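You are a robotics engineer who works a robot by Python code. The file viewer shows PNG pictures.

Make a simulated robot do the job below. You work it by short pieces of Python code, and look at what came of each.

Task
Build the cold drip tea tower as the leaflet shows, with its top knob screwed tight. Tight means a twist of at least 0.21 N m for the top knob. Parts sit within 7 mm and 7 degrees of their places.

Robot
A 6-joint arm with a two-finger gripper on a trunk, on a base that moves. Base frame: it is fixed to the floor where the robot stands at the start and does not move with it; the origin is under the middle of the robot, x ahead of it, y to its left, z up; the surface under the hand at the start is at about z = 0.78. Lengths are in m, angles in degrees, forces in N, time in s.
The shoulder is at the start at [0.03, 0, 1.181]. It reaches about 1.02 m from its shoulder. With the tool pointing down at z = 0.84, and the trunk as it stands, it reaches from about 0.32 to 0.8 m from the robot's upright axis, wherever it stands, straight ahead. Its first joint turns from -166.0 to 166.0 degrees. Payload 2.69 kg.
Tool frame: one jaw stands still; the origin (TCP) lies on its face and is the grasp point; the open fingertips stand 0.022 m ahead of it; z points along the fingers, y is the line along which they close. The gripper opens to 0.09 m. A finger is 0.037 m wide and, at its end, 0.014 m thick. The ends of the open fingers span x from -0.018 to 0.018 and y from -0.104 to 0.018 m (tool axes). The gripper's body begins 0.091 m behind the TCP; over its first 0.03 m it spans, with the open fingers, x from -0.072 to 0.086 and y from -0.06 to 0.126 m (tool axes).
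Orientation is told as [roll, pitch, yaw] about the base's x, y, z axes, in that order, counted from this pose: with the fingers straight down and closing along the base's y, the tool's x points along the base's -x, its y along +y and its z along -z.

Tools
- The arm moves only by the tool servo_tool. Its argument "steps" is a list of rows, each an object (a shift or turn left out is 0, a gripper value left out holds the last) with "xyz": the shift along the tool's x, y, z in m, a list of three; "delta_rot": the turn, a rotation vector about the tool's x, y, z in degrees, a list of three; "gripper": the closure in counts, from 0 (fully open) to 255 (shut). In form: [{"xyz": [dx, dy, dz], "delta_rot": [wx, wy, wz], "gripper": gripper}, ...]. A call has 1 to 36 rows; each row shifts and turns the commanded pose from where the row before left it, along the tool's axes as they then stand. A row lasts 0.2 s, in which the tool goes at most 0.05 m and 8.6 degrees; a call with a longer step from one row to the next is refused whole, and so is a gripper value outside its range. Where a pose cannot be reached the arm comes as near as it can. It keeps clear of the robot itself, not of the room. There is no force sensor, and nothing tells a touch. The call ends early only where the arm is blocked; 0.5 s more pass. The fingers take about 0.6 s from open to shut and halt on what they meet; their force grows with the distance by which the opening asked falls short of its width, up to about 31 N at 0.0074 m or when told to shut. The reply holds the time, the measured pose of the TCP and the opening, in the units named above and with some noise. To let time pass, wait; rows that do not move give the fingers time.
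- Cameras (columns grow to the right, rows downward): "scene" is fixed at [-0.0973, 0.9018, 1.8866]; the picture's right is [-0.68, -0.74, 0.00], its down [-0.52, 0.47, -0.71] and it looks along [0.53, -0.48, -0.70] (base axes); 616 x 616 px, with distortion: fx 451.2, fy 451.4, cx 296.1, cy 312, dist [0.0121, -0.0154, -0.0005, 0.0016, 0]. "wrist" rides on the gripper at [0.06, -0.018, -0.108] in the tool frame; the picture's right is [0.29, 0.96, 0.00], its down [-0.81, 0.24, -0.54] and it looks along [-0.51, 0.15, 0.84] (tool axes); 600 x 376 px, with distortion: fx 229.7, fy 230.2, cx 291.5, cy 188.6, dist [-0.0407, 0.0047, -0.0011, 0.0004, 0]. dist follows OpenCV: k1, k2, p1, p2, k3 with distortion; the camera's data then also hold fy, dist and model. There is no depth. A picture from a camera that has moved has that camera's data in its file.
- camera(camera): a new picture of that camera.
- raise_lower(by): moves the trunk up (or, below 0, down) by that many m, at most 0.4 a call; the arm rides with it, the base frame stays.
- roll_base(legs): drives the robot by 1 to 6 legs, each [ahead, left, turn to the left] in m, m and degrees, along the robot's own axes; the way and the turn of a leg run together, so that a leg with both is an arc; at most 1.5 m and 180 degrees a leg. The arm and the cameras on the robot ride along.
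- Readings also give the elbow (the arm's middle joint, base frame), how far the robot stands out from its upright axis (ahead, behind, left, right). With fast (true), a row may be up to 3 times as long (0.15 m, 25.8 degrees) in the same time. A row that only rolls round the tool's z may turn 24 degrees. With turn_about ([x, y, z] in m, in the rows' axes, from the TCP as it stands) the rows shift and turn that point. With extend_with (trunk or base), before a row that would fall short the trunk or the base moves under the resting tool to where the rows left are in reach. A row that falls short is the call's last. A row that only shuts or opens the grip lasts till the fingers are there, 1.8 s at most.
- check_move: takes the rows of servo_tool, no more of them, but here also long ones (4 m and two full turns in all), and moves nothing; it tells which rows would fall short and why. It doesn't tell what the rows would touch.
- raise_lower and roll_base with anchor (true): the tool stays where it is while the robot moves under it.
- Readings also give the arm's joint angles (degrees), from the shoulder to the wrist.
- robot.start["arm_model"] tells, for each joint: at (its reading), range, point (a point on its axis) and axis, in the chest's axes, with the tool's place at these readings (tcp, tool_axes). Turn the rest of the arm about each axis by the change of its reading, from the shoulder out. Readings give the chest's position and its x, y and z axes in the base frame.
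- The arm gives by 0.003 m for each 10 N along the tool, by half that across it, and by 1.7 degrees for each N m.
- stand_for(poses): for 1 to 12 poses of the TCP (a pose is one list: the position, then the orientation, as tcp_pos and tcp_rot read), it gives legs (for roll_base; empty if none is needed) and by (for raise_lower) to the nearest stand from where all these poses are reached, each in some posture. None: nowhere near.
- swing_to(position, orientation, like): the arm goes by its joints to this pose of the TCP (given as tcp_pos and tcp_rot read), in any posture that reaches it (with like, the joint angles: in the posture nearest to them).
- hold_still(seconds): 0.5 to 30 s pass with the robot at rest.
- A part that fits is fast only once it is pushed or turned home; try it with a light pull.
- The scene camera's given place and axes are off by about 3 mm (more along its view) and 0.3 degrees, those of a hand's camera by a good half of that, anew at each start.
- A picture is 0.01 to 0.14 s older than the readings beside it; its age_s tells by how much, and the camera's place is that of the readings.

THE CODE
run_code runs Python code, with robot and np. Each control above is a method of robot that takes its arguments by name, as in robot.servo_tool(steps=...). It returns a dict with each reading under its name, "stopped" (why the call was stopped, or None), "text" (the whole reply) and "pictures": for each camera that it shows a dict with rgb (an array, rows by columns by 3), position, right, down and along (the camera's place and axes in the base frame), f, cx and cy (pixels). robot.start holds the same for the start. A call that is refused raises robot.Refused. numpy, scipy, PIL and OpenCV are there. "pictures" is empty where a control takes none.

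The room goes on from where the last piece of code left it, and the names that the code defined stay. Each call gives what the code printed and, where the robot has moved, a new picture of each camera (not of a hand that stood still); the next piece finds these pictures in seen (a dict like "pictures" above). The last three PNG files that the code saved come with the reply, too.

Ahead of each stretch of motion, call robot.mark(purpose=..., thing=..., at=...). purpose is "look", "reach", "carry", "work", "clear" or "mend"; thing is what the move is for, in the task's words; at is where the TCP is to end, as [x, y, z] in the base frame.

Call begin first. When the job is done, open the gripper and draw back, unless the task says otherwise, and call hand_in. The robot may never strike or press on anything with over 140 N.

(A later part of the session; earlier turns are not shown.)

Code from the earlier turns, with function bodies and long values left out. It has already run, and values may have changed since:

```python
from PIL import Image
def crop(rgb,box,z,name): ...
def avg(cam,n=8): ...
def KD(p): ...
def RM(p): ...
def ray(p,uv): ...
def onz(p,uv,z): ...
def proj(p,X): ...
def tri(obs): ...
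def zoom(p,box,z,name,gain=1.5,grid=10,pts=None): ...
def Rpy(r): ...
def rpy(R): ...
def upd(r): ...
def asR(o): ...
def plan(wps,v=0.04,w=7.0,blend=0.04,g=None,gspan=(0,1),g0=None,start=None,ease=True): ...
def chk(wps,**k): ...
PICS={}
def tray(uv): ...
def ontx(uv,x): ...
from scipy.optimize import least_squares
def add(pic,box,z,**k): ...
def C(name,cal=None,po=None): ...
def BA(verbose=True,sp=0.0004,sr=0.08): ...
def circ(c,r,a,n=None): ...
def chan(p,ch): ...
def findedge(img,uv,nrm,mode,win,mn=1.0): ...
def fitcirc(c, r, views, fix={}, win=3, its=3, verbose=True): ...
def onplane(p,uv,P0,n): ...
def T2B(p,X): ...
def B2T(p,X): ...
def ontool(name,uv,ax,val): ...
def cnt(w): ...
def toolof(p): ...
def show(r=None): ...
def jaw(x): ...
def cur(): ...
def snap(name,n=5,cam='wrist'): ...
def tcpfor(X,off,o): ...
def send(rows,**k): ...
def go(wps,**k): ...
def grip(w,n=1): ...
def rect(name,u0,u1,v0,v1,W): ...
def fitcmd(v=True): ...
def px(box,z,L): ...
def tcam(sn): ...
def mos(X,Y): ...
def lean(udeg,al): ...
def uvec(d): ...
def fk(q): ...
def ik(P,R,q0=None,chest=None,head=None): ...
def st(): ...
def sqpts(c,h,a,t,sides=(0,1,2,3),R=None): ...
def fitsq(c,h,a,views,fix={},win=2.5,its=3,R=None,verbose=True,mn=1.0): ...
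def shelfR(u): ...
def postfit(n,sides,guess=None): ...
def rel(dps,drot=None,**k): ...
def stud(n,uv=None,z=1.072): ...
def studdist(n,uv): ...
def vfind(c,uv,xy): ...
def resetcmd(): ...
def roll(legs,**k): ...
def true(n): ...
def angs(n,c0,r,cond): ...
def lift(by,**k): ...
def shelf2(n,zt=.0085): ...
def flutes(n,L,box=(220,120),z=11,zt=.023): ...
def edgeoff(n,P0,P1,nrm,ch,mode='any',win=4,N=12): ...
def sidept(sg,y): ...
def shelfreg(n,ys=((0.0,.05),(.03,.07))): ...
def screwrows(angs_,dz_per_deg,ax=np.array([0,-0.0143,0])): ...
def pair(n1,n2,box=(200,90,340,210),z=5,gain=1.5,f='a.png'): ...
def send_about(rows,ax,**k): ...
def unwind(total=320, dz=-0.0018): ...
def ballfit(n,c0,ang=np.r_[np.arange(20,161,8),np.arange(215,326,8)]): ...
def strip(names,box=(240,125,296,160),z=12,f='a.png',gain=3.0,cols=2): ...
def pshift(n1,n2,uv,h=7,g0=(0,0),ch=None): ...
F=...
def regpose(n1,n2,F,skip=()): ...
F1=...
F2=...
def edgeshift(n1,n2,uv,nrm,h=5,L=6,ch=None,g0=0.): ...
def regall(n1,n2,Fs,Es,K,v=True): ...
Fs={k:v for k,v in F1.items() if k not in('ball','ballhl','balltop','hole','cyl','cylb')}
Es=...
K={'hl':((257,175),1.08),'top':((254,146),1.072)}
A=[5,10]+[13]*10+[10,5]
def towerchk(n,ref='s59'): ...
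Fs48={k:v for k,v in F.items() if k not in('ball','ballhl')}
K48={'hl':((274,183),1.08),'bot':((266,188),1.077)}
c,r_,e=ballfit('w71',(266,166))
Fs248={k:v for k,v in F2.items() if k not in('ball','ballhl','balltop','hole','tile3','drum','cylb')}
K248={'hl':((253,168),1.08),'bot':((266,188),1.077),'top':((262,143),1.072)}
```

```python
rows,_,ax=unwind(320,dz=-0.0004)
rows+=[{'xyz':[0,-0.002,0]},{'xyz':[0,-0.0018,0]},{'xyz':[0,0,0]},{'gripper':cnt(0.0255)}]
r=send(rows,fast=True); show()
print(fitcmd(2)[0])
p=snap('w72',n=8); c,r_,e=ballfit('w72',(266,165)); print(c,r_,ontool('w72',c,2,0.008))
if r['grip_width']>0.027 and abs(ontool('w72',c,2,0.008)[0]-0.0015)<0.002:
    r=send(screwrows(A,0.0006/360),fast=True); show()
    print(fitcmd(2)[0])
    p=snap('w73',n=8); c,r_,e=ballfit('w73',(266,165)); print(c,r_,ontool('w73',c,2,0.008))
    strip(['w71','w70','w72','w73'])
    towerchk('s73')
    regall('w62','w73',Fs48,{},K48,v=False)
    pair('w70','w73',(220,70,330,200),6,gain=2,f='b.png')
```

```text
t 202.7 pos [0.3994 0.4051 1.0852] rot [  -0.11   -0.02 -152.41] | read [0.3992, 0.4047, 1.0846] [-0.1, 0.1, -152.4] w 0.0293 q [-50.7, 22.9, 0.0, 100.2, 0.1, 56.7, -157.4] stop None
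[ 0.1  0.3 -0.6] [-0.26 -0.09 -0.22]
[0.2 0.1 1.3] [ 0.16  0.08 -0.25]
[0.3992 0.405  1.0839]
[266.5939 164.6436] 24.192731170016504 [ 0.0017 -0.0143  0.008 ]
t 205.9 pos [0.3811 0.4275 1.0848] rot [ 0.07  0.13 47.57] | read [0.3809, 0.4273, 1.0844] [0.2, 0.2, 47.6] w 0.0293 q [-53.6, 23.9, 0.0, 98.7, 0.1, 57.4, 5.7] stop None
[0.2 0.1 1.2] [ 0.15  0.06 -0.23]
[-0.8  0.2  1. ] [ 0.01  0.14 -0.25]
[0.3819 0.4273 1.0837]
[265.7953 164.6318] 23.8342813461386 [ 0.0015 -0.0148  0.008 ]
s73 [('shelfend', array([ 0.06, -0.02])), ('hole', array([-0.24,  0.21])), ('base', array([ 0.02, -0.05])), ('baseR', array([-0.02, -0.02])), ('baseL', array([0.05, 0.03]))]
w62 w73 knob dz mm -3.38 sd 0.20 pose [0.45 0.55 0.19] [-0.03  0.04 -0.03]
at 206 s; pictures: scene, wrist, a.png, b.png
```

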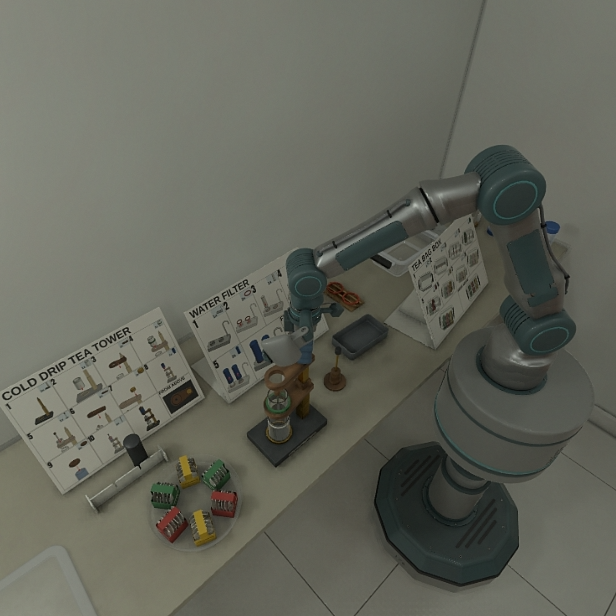

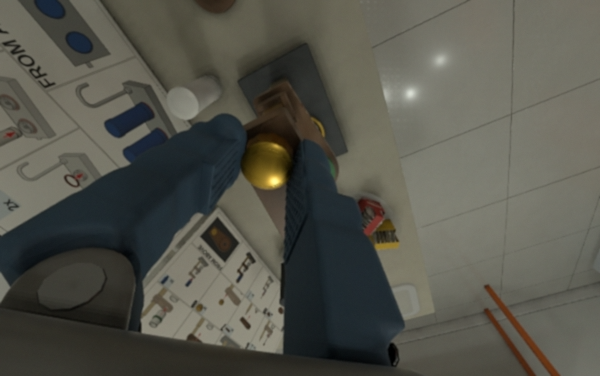

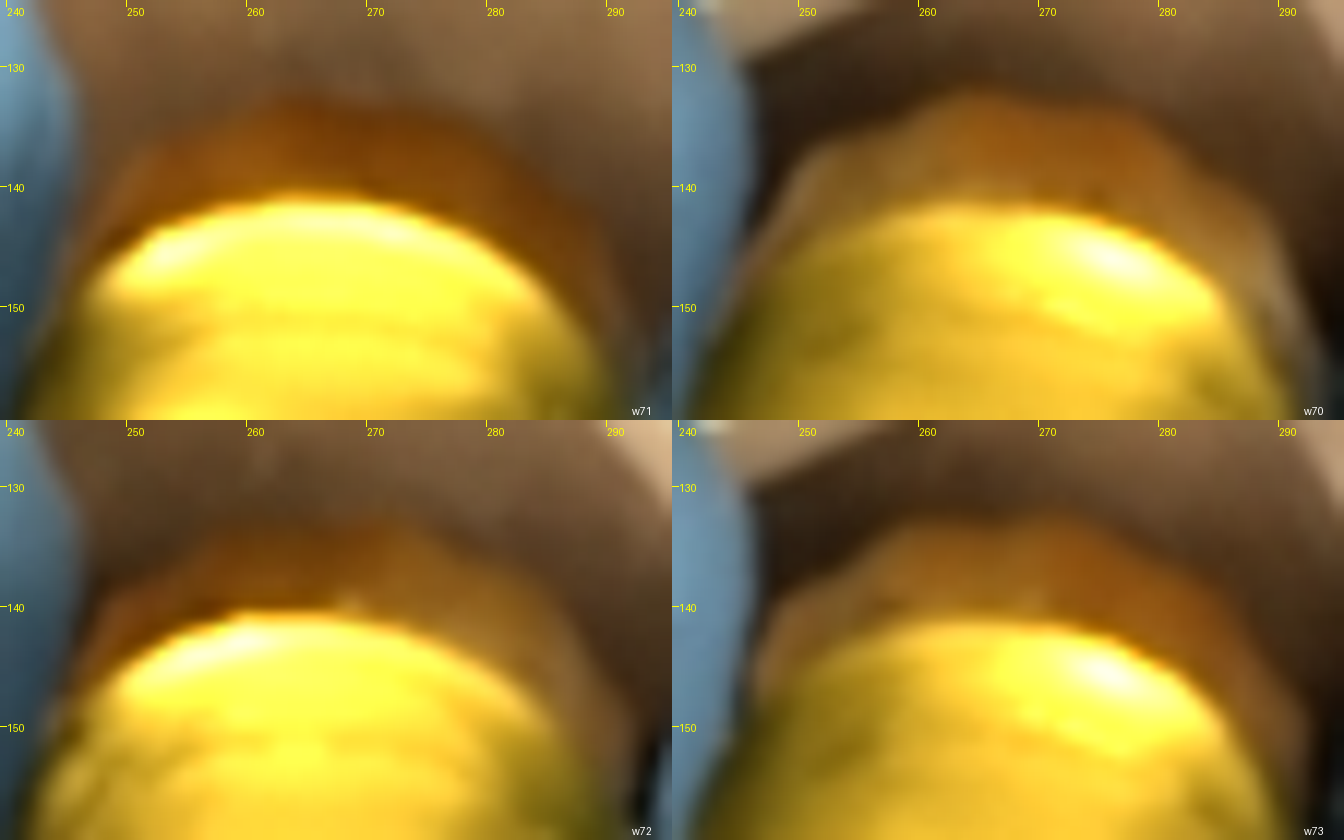

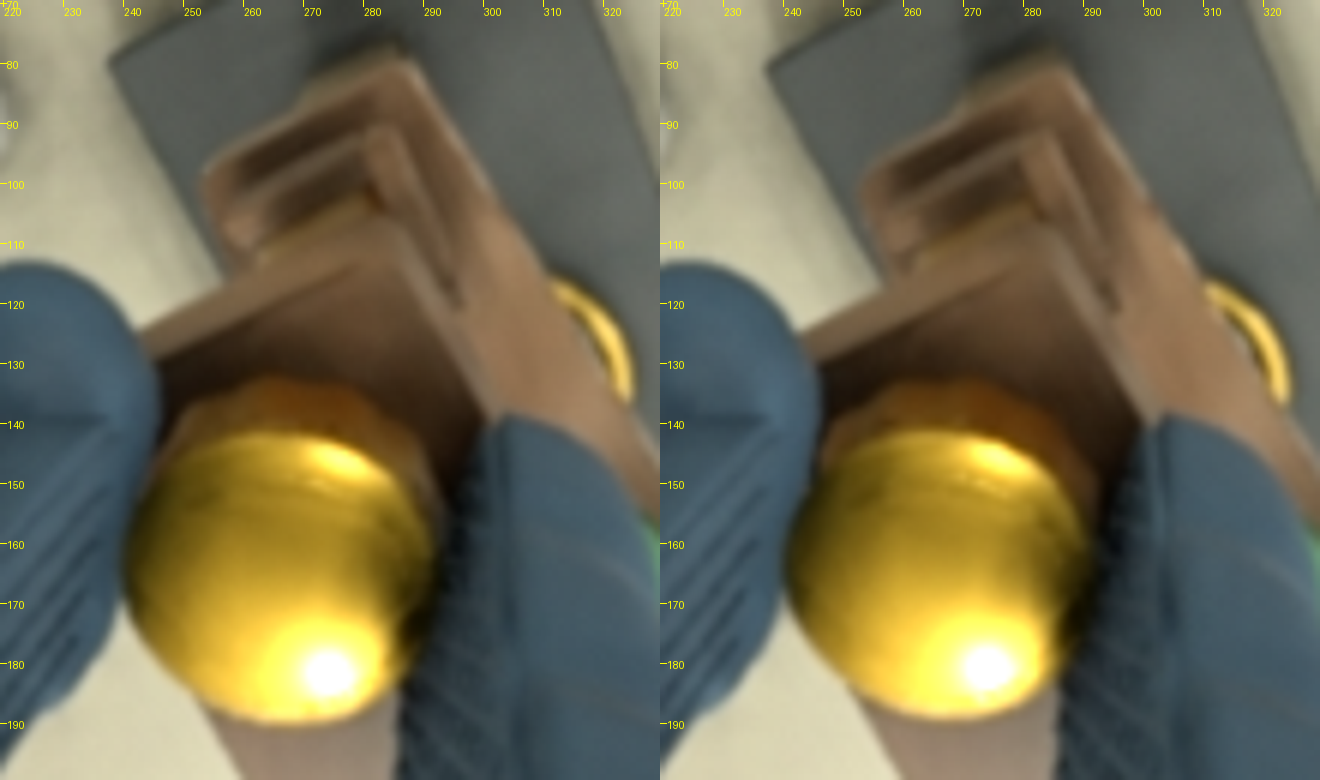

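```python
r=send(screwrows(A,0.00125/360),fast=True); show()
print(fitcmd(2)[0])
p=snap('w74',n=8); c,r_,e=ballfit('w74',(266,165)); print(c,r_,ontool('w74',c,2,0.008))
strip(['w72','w73','w71','w74'])
towerchk('s74')
regall('w63','w74',Fs248,{},K248,v=False);
```

```text
t 209.0 pos [0.4061 0.4131 1.084 ] rot [   0.29    0.22 -112.17] | read [0.4061, 0.4131, 1.084] [0.3, 0.2, -112.2] w 0.0289 q [-50.7, 24.0, 0.0, 98.5, -0.2, 57.0, 162.6] stop None
[-0.8  0.2  0.9] [ 0.    0.15 -0.25]
[0.3 0.8 0.7] [ 0.14 -0.34  0.01]
[0.4058 0.4123 1.0833]
[267.0129 164.2936] 24.069938252231942 [ 0.0019 -0.0142  0.008 ]
s74 [('shelfend', array([ 0.29, -0.52])), ('hole', array([-0.02, -0.56])), ('base', array([ 0.04, -0.05])), ('baseR', array([-0.03, -0.04])), ('baseL', array([0.04, 0.02]))]
w63 w74 knob dz mm -3.50 sd 0.37 pose [-0.03 -0.62  0.96] [-0.09 -0.   -0.08]
at 209 s; pictures: scene, wrist, a.png
```

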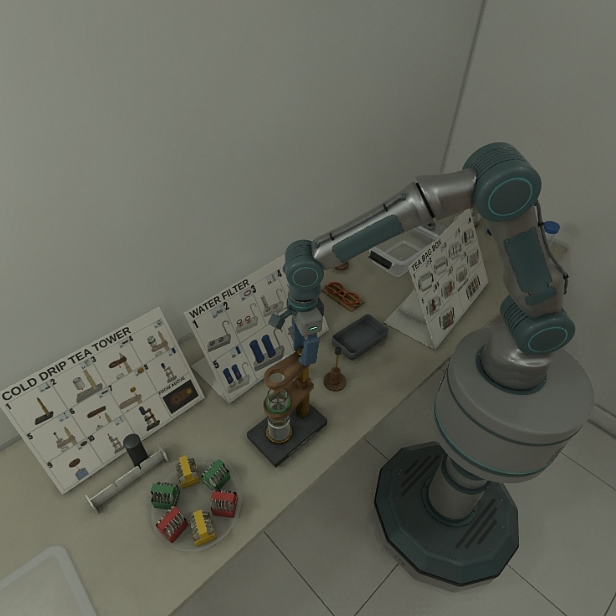

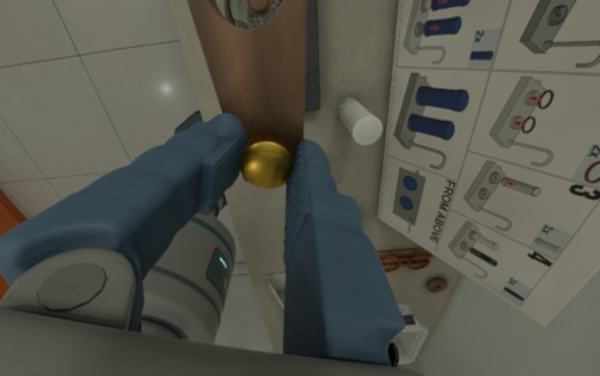

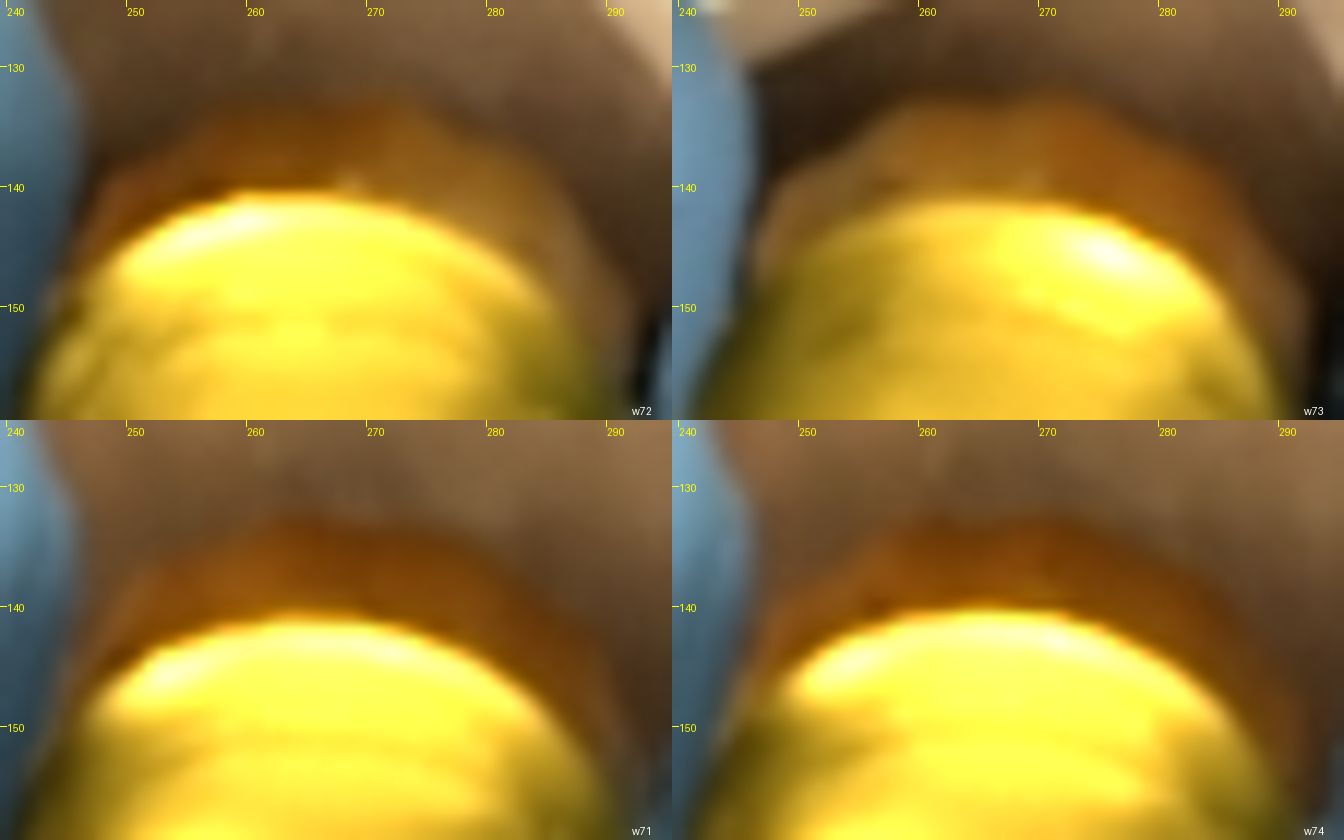

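```python
rows,_,ax=unwind(320,dz=0.0)
rows+=[{'xyz':[0,-0.002,0]},{'xyz':[0,-0.0018,0]},{'xyz':[0,0,0]},{'gripper':cnt(0.0255)}]
r=send(rows,fast=True); show()
print(fitcmd(2)[0])
p=snap('w75',n=8); c,r_,e=ballfit('w75',(266,165)); print(c,r_,ontool('w75',c,2,0.008))
towerchk('s75')
if r['grip_width']>0.027 and abs(ontool('w75',c,2,0.008)[0]-0.0015)<0.002:
    r=send(screwrows([4.5,8,8,8,8,8,8,8,8,4.5],0.0006/360)); show()
    print(fitcmd(2)[0])
    p=snap('w76',n=8); c,r_,e=ballfit('w76',(266,165)); print(c,r_,ontool('w76',c,2,0.008))
    strip(['w73','w74','w75','w76'])
    towerchk('s76')
```

```text
t 215.4 pos [0.3994 0.4046 1.0847] rot [   0.2    -0.16 -152.4 ] | read [0.4, 0.4051, 1.084] [0.2, -0.2, -152.4] w 0.0289 q [-50.8, 23.0, 0.0, 100.1, -0.2, 56.9, -157.0] stop None
[0.3 0.8 0.6] [ 0.15 -0.34  0.02]
[ 0.1 -0.3  1.4] [-0.18  0.05 -0.21]
[0.3993 0.4049 1.0834]
[267.1177 163.6785] 24.212642964029214 [ 0.0023 -0.0142  0.008 ]
s75 [('shelfend', array([ 0.29, -0.54])), ('hole', array([-0.04, -0.55])), ('base', array([-0.03, -0.03])), ('baseR', array([-0.01, -0.03])), ('baseL', array([0.03, 0.04]))]
t 218.0 pos [0.3818 0.4081 1.0844] rot [  0.18   0.06 134.83] | read [0.3823, 0.409, 1.0844] [0.1, 0.0, 134.8] w 0.0289 q [-52.5, 21.8, 0.0, 101.9, -0.2, 56.2, -82.6] stop None
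[ 0.2 -0.3  1.3] [-0.18  0.05 -0.21]
[-0.6  0.6  1. ] [-0.1   0.08  0.02]
[0.3824 0.4075 1.0833]
[267.0907 163.6311] 23.955515093584477 [ 0.0023 -0.0142  0.008 ]
s76 [('shelfend', array([ 0.42, -0.8 ])), ('hole', array([-0.07, -0.87])), ('base', array([ 0.03, -0.04])), ('baseR', array([-0.02, -0.02])), ('baseL', array([0.04, 0.02]))]
at 218 s; pictures: scene, wrist, a.png
```

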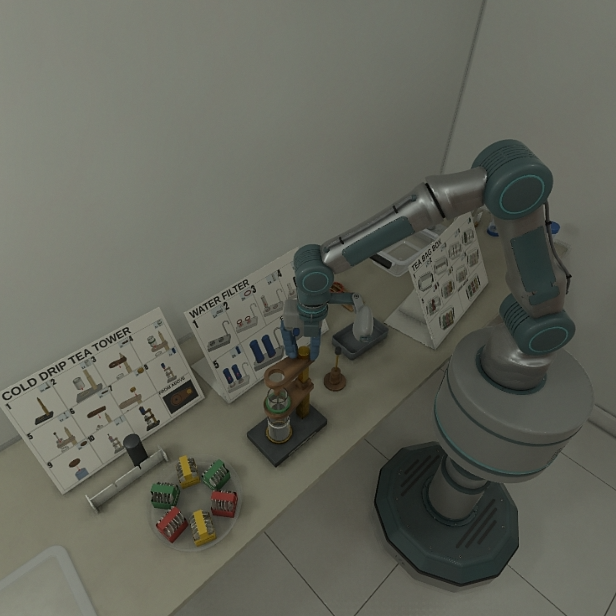

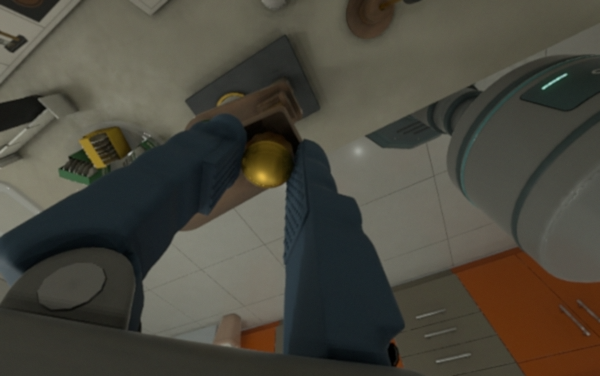

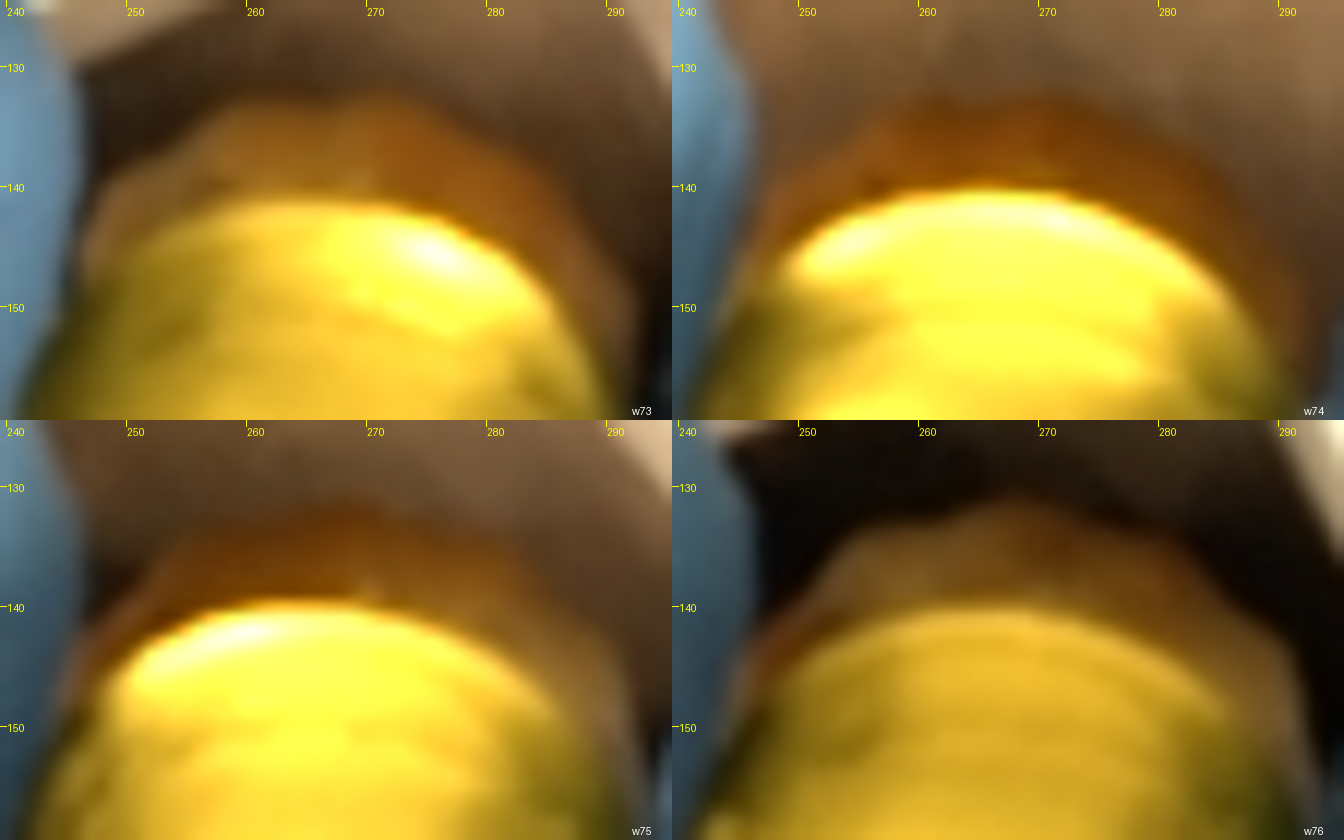

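```python
r=send(screwrows([5,8,8,8,8,8],0.0006/360)); show()
print(fitcmd(2)[0])
p=snap('w77',n=8); c,r_,e=ballfit('w77',(266,165)); print(c,r_,ontool('w77',c,2,0.008))
strip(['w76','w77'])
towerchk('s77')
```

```text
t 219.6 pos [0.3774 0.4189 1.0844] rot [-0.01  0.16 89.8 ] | read [0.378, 0.4183, 1.0845] [0.0, 0.2, 89.8] w 0.0289 q [-53.5, 22.5, 0.0, 100.9, -0.2, 56.5, -36.6] stop None
[-0.6  0.5  0.9] [-0.1   0.08  0.02]
[-0.9  1.3  1. ] [-0.09 -0.01 -0.  ]
[0.3782 0.4177 1.0833]
[266.8273 163.8512] 23.93626848729993 [ 0.0022 -0.0143  0.008 ]
s77 [('shelfend', array([ 0.61, -1.04])), ('hole', array([-0.15, -1.05])), ('base', array([ 0.03, -0.03])), ('baseR', array([-0.02, -0.04])), ('baseL', array([0.05, 0.03]))]
at 220 s; pictures: scene, wrist, a.png
```

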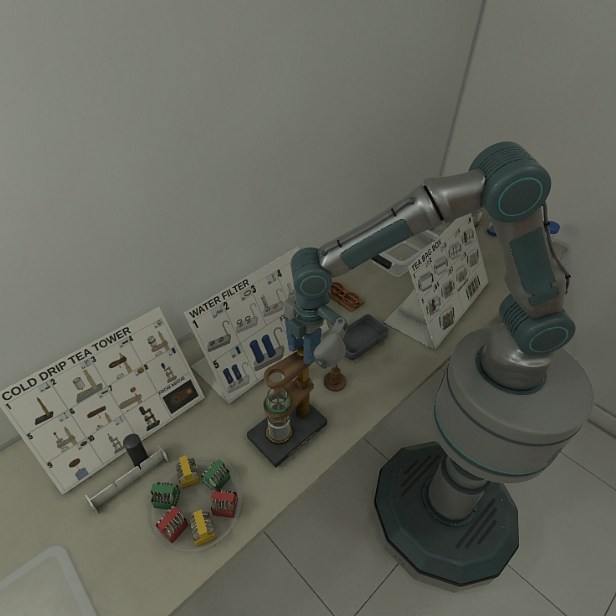

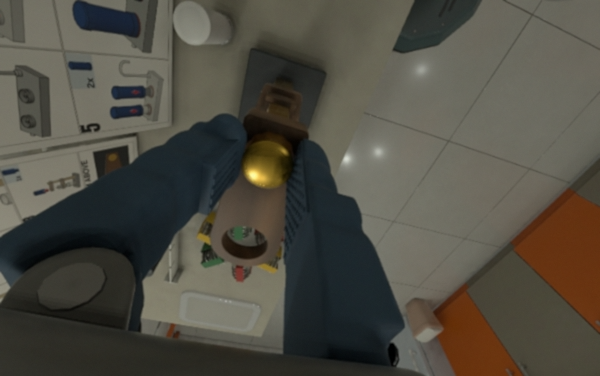

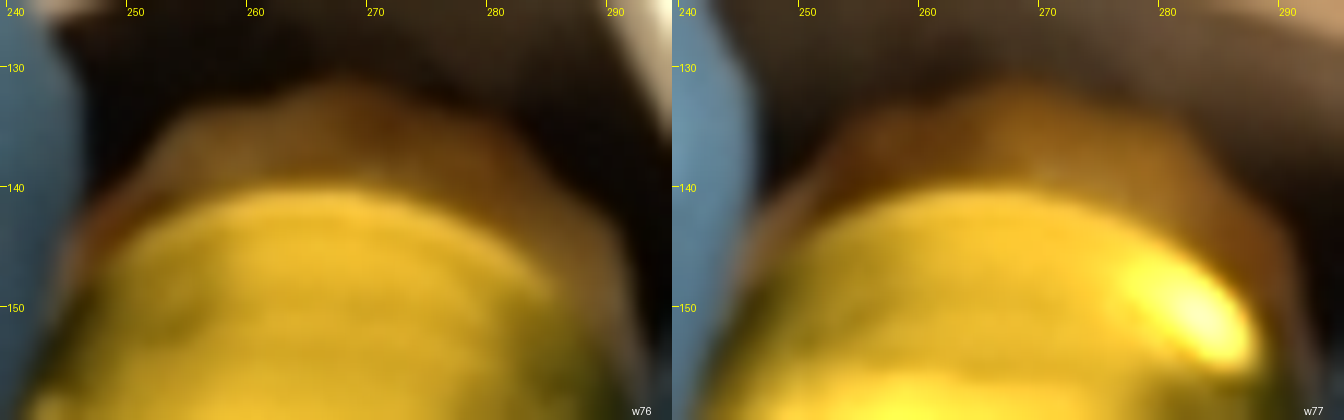

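```python
r=send(screwrows([5,8,8,8,8,5],0.0006/360)); show()
print(fitcmd(2)[0])
p=snap('w78',n=8); c,r_,e=ballfit('w78',(266,165)); print(c,r_,ontool('w78',c,2,0.008))
strip(['w77','w78'])
towerchk('s78')
regall('w62','w78',Fs48,{},K48,v=False);
```

```text
t 221.2 pos [0.381  0.428  1.0849] rot [-0.19  0.04 47.83] | read [0.3807, 0.4281, 1.0845] [-0.2, 0.1, 47.8] w 0.0289 q [-53.8, 23.7, 0.0, 98.9, -0.3, 57.3, 5.7] stop None
[-0.8  1.2  1. ] [-0.08 -0.   -0.01]
[-0.9  0.7  1.6] [-0.08 -0.1   0.02]
[0.3819 0.4273 1.0833]
[266.4086 164.0756] 23.714351363299134 [ 0.002  -0.0145  0.008 ]
s78 [('shelfend', array([ 0.6 , -1.08])), ('hole', array([-0.66, -0.81])), ('base', array([ 0.03, -0.04])), ('baseR', array([-0.02, -0.03])), ('baseL', array([0.04, 0.02]))]
w62 w78 knob dz mm -3.49 sd 0.30 pose [ 0.65  0.66 -0.1 ] [-0.21 -0.05 -0.19]
at 221 s; pictures: scene, wrist, a.png
```

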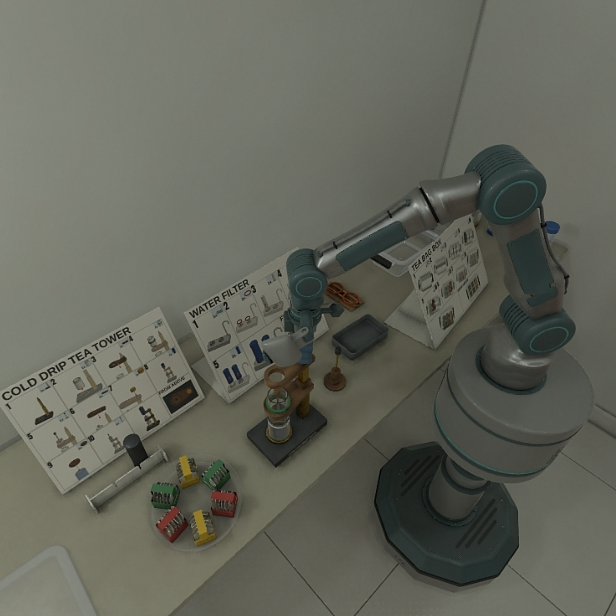

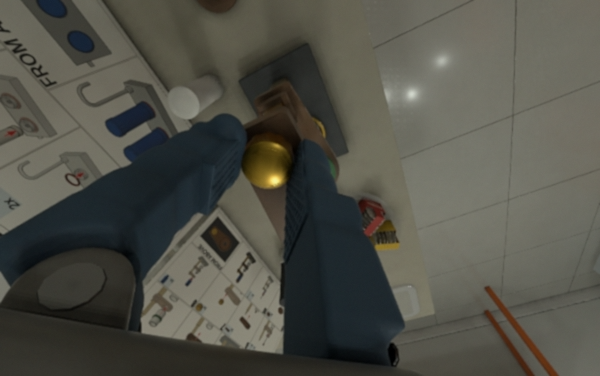

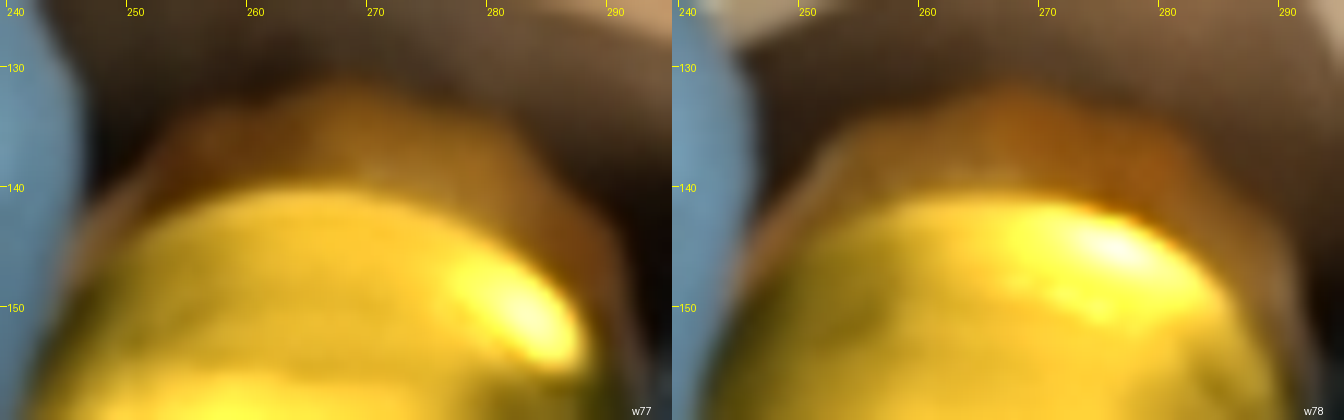

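```python
r=send(screwrows([4,8,8,8,8,4],0.0)); show()
print(fitcmd(3)[0])
p=snap('w79',n=8); c,r_,e=ballfit('w79',(266,165)); print(c,r_,ontool('w79',c,2,0.008))
strip(['w78','w79'])
towerchk('s79')
```

```text
t 222.8 pos [0.3891 0.4322 1.0857] rot [ 0.25 -0.02  7.99] | read [0.3887, 0.4322, 1.0846] [0.2, 0.1, 8.0] w 0.0289 q [-53.3, 24.5, 0.0, 97.4, 0.2, 57.7, 44.9] stop None
[-0.8  1.2  0.8] [-0.1  -0.   -0.02]
[-0.8  0.7  1.5] [-0.09 -0.11  0.01]
[-1.4  0.3  2.2] [0.31 0.02 0.17]
[0.3905 0.4318 1.0834]
[266.9973 165.908 ] 23.424694444651447 [ 0.0009 -0.0139  0.008 ]
s79 [('shelfend', array([ 0.6 , -1.14])), ('hole', array([-0.29, -1.25])), ('base', array([ 0.02, -0.04])), ('baseR', array([-0.02, -0.03])), ('baseL', array([0.04, 0.03]))]
at 223 s; pictures: scene, wrist, a.png
```

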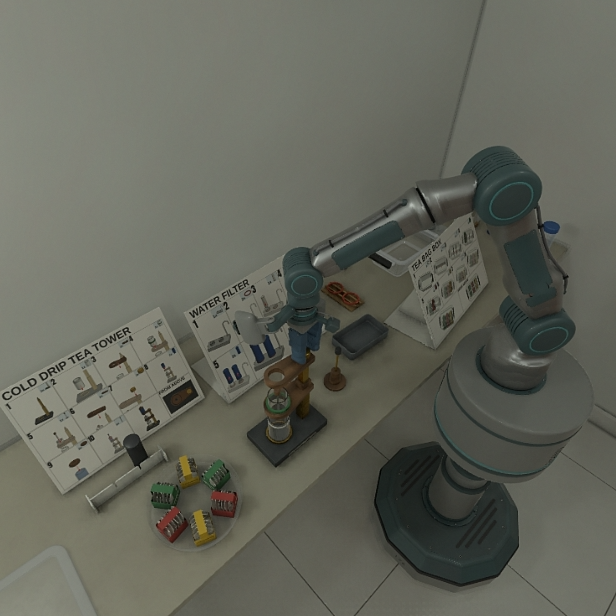

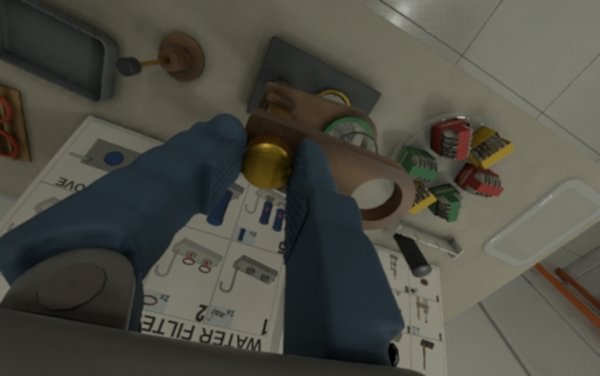

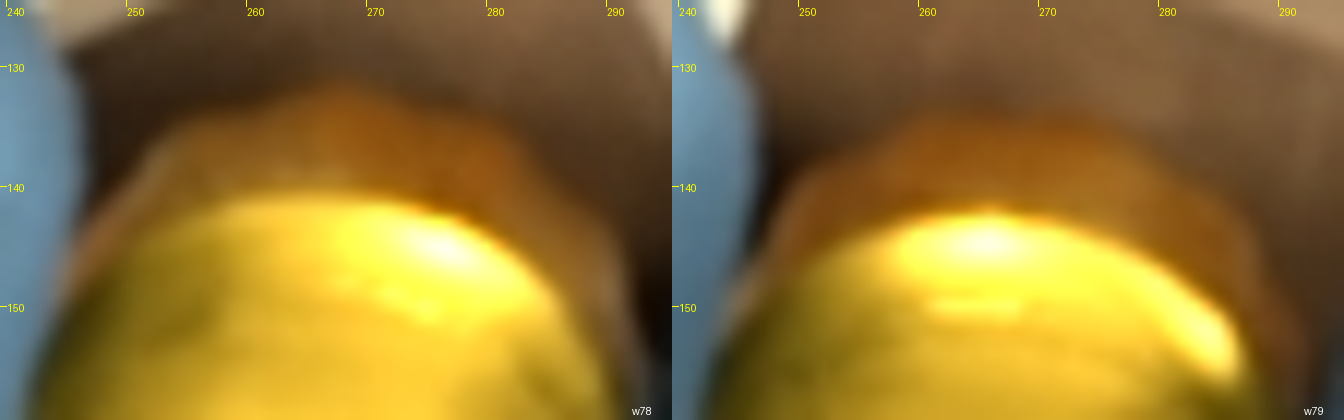

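```python
grip(0)
p=snap('w80',n=8); c,r_,e=ballfit('w80',(266,165)); print(c,r_,ontool('w80',c,2,0.008))
r=send(screwrows([3,6,6,6,3],0.0)); show()
print(fitcmd(4)[0])
p=snap('w81',n=8); c,r_,e=ballfit('w81',(266,165)); print(c,r_,ontool('w81',c,2,0.008))
strip(['w78','w79','w80','w81'])
towerchk('s81')
```

```text
t 223.5 pos [0.3894 0.4324 1.0852] rot [ 0.22 -0.04  7.64] | read [0.3888, 0.4321, 1.0846] [0.2, 0.0, 7.6] w 0.0289 q [-53.3, 24.5, 0.0, 97.4, 0.1, 57.7, 45.2] stop None
[267.2172 165.9387] 23.37543788075071 [ 0.001  -0.0138  0.008 ]
t 224.8 pos [0.3942 0.4329 1.0858] rot [  0.24   0.14 -15.75] | read [0.3948, 0.4327, 1.0852] [0.2, 0.2, -15.7] w 0.0289 q [-52.8, 25.0, 0.0, 96.7, 0.3, 57.9, 68.1] stop None
[-0.7  0.6  1.3] [-0.12 -0.11  0.  ]
[-1.3  0.2  2. ] [0.28 0.02 0.17]
[-1.   0.5  1.5] [ 0.26 -0.01 -0.19]
[-2.1  1.4  2.1] [0.31 0.07 0.42]
[0.3963 0.4315 1.0837]
[267.0005 165.6387] 23.310442125428214 [ 0.0011 -0.014   0.008 ]
s81 [('shelfend', array([ 0.55, -1.23])), ('hole', array([-0.42, -1.45])), ('base', array([ 0.03, -0.04])), ('baseR', array([-0.02, -0.02])), ('baseL', array([0.04, 0.01]))]
at 225 s; pictures: scene, wrist, a.png
```

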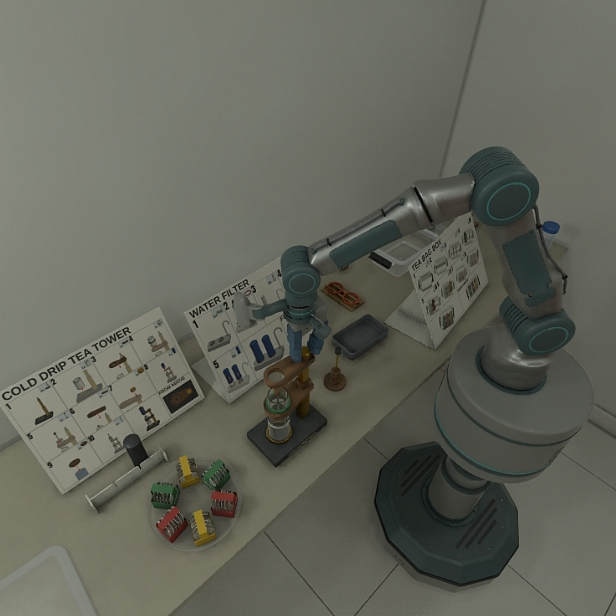

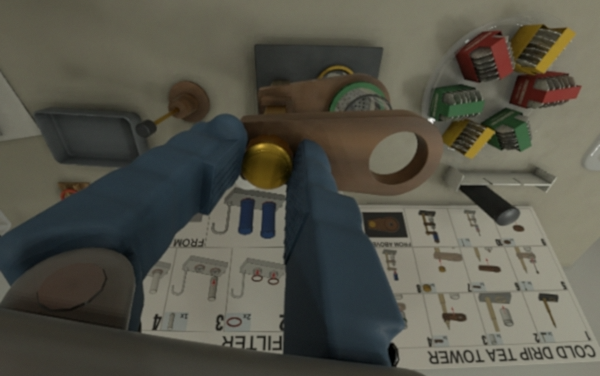

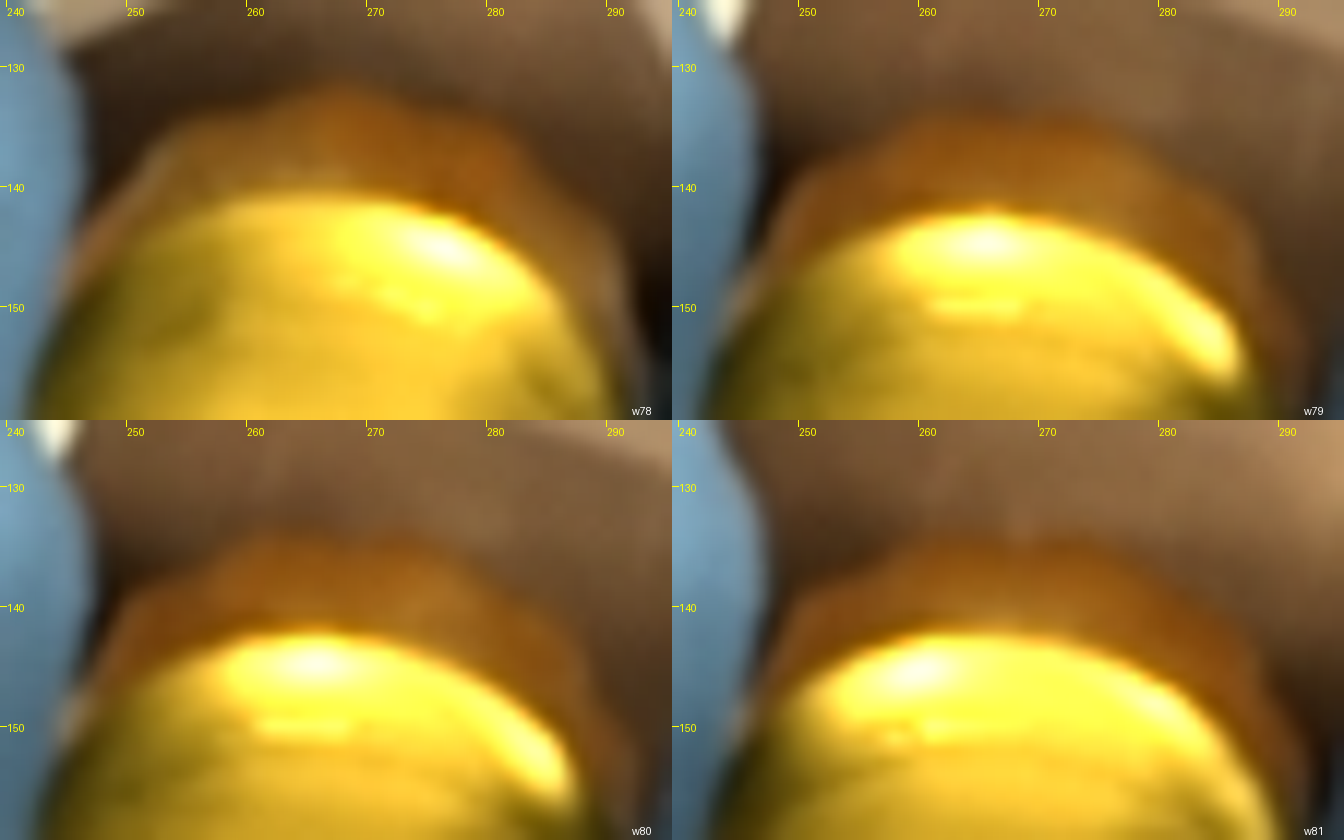

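```python
r=send(screwrows([3,5,5,5,2],0.0)); show()
print(fitcmd(5)[0])
p=snap('w82',n=8); c,r_,e=ballfit('w82',(266,165)); print(c,r_,ontool('w82',c,2,0.008))
strip(['w81','w82'])
towerchk('s82')
```

```text
t 226.1 pos [0.4003 0.4313 1.0866] rot [  0.49   0.01 -35.92] | read [0.4002, 0.4316, 1.0857] [0.5, 0.1, -36.0] w 0.0289 q [-52.3, 25.0, 0.0, 96.6, 0.1, 57.8, 87.8] stop None
[-0.7  0.6  1.2] [-0.14 -0.1  -0.01]
[-1.2  0.2  1.9] [0.27 0.02 0.15]
[-0.9  0.4  1.4] [ 0.24  0.   -0.2 ]
[-2.1  1.3  2. ] [0.3  0.08 0.41]
[-0.4  1.9  2.8] [ 0.43 -0.27  0.24]
[0.4007 0.4294 1.0838]
[266.8467 164.8263] 23.432722367141725 [ 0.0016 -0.0142  0.008 ]
s82 [('shelfend', array([ 0.57, -1.49])), ('hole', array([-0.48, -1.69])), ('base', array([ 0.03, -0.05])), ('baseR', array([-0.01, -0.04])), ('baseL', array([ 0.03, -0.02]))]
at 226 s; pictures: scene, wrist, a.png
```

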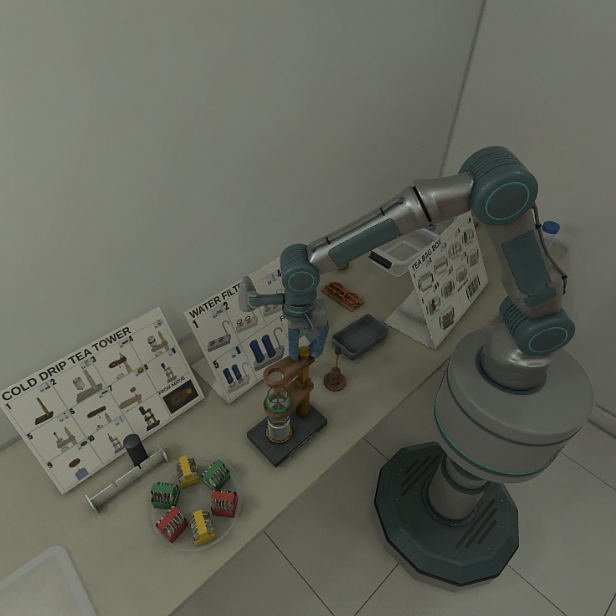

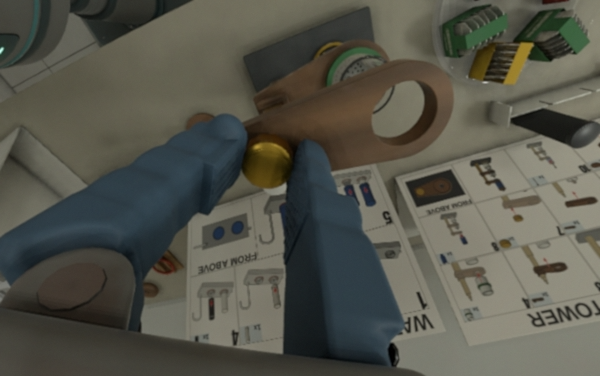

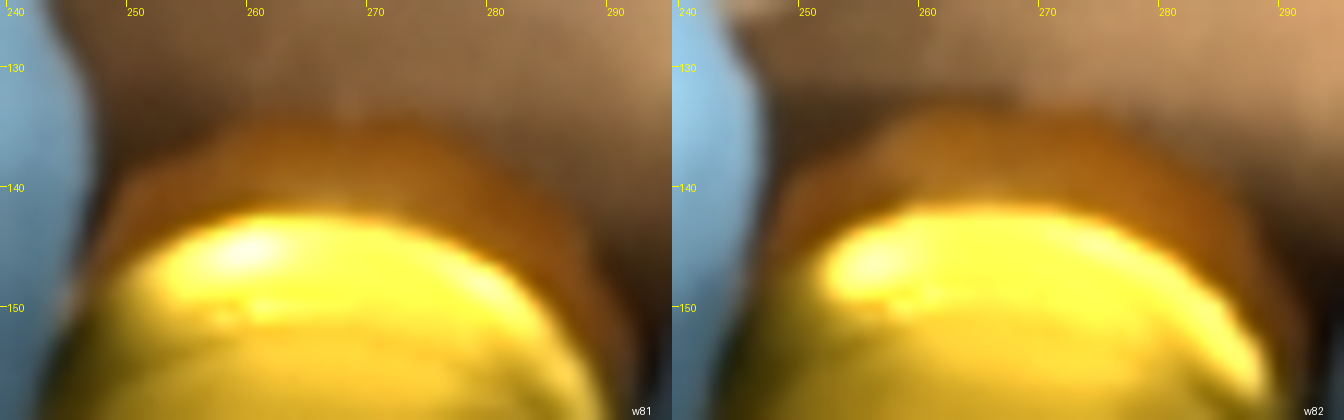

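```python
ims=[zoom(PICS[n],(255,340,330,425),6,'a.png',gain=1.6) for n in ['s59','s77','s78','s79','s81','s82']]
W,H=ims[0].size; im=Image.new('RGB',(W*3,H*2))
for i,a in enumerate(ims): im.paste(a,(W*(i%3),H*(i//3)))
im.save('a.png')
for n in ['s74','s76','s77','s78','s79','s81','s82']:
    print(n,[ (k,pshift('s59',n,uv,h=4)[0].round(2)) for k,uv in {'end':(266,383),'holelow':(276,383),'holeL':(269,377),'lowshelfR':(311,385),'green':(277,411),'postfoot':(302,416),'basketrim':(268,397)}.items()])
print((proj(C('s59'),[0.3925,0.52,1.054])-proj(C('s59'),[0.3925,0.52,1.053])),(proj(C('s59'),[0.3935,0.52,1.053])-proj(C('s59'),[0.3925,0.52,1.053])),(proj(C('s59'),[0.3925,0.521,1.053])-proj(C('s59'),[0.3925,0.52,1.053])))
zoom(PICS['w82'],(200,20,480,200),5,'b.png',gain=1.6)
```

```text
s74 [('end', array([ 0.21, -0.26])), ('holelow', array([ 0.03, -0.9 ])), ('holeL', array([-0. , -0.7])), ('lowshelfR', array([-0.04, -0.06])), ('green', array([-0.01, -0.04])), ('postfoot', array([ 0.14, -0.06])), ('basketrim', array([ 0.1 , -0.05]))]
s76 [('end', array([ 0.22, -0.35])), ('holelow', array([-0.13, -1.3 ])), ('holeL', array([-0.08, -1.14])), ('lowshelfR', array([-0.01, -0.04])), ('green', array([-0.  , -0.04])), ('postfoot', array([ 0.09, -0.07])), ('basketrim', array([ 0.11, -0.07]))]
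s77 [('end', array([ 0.41, -0.47])), ('holelow', array([-0.13, -1.6 ])), ('holeL', array([-0.18, -1.4 ])), ('lowshelfR', array([-0.02, -0.05])), ('green', array([-0.04, -0.06])), ('postfoot', array([ 0.15, -0.06])), ('basketrim', array([ 0.1 , -0.05]))]
s78 [('end', array([ 0.36, -0.46])), ('holelow', array([-0.15, -1.69])), ('holeL', array([-0.21, -1.46])), ('lowshelfR', array([-0.02, -0.05])), ('green', array([-0.01, -0.05])), ('postfoot', array([ 0.12, -0.09])), ('basketrim', array([ 0.1 , -0.07]))]
s79 [('end', array([ 0.35, -0.44])), ('holelow', array([-0.37, -1.87])), ('holeL', array([-0.36, -1.66])), ('lowshelfR', array([-0.02, -0.08])), ('green', array([-0.03, -0.04])), ('postfoot', array([ 0.12, -0.02])), ('basketrim', array([ 0.09, -0.06]))]
s81 [('end', array([ 0.1 , -0.24])), ('holelow', array([-0.5 , -2.05])), ('holeL', array([-0.58, -1.77])), ('lowshelfR', array([-0.01, -0.09])), ('green', array([ 0.  , -0.07])), ('postfoot', array([ 0.14, -0.08])), ('basketrim', array([ 0.1 , -0.05]))]
s82 [('end', array([ 0.08, -0.23])), ('holelow', array([-0.65, -2.32])), ('holeL', array([-0.8 , -1.94])), ('lowshelfR', array([-0.  , -0.06])), ('green', array([-0.01, -0.04])), ('postfoot', array([ 0.18, -0.04])), ('basketrim', array([ 0.1 , -0.08]))]
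[-0.016 -0.267] [-0.2877 -0.2625] [-0.3349  0.2433]
at 226 s; pictures: a.png, b.png
```

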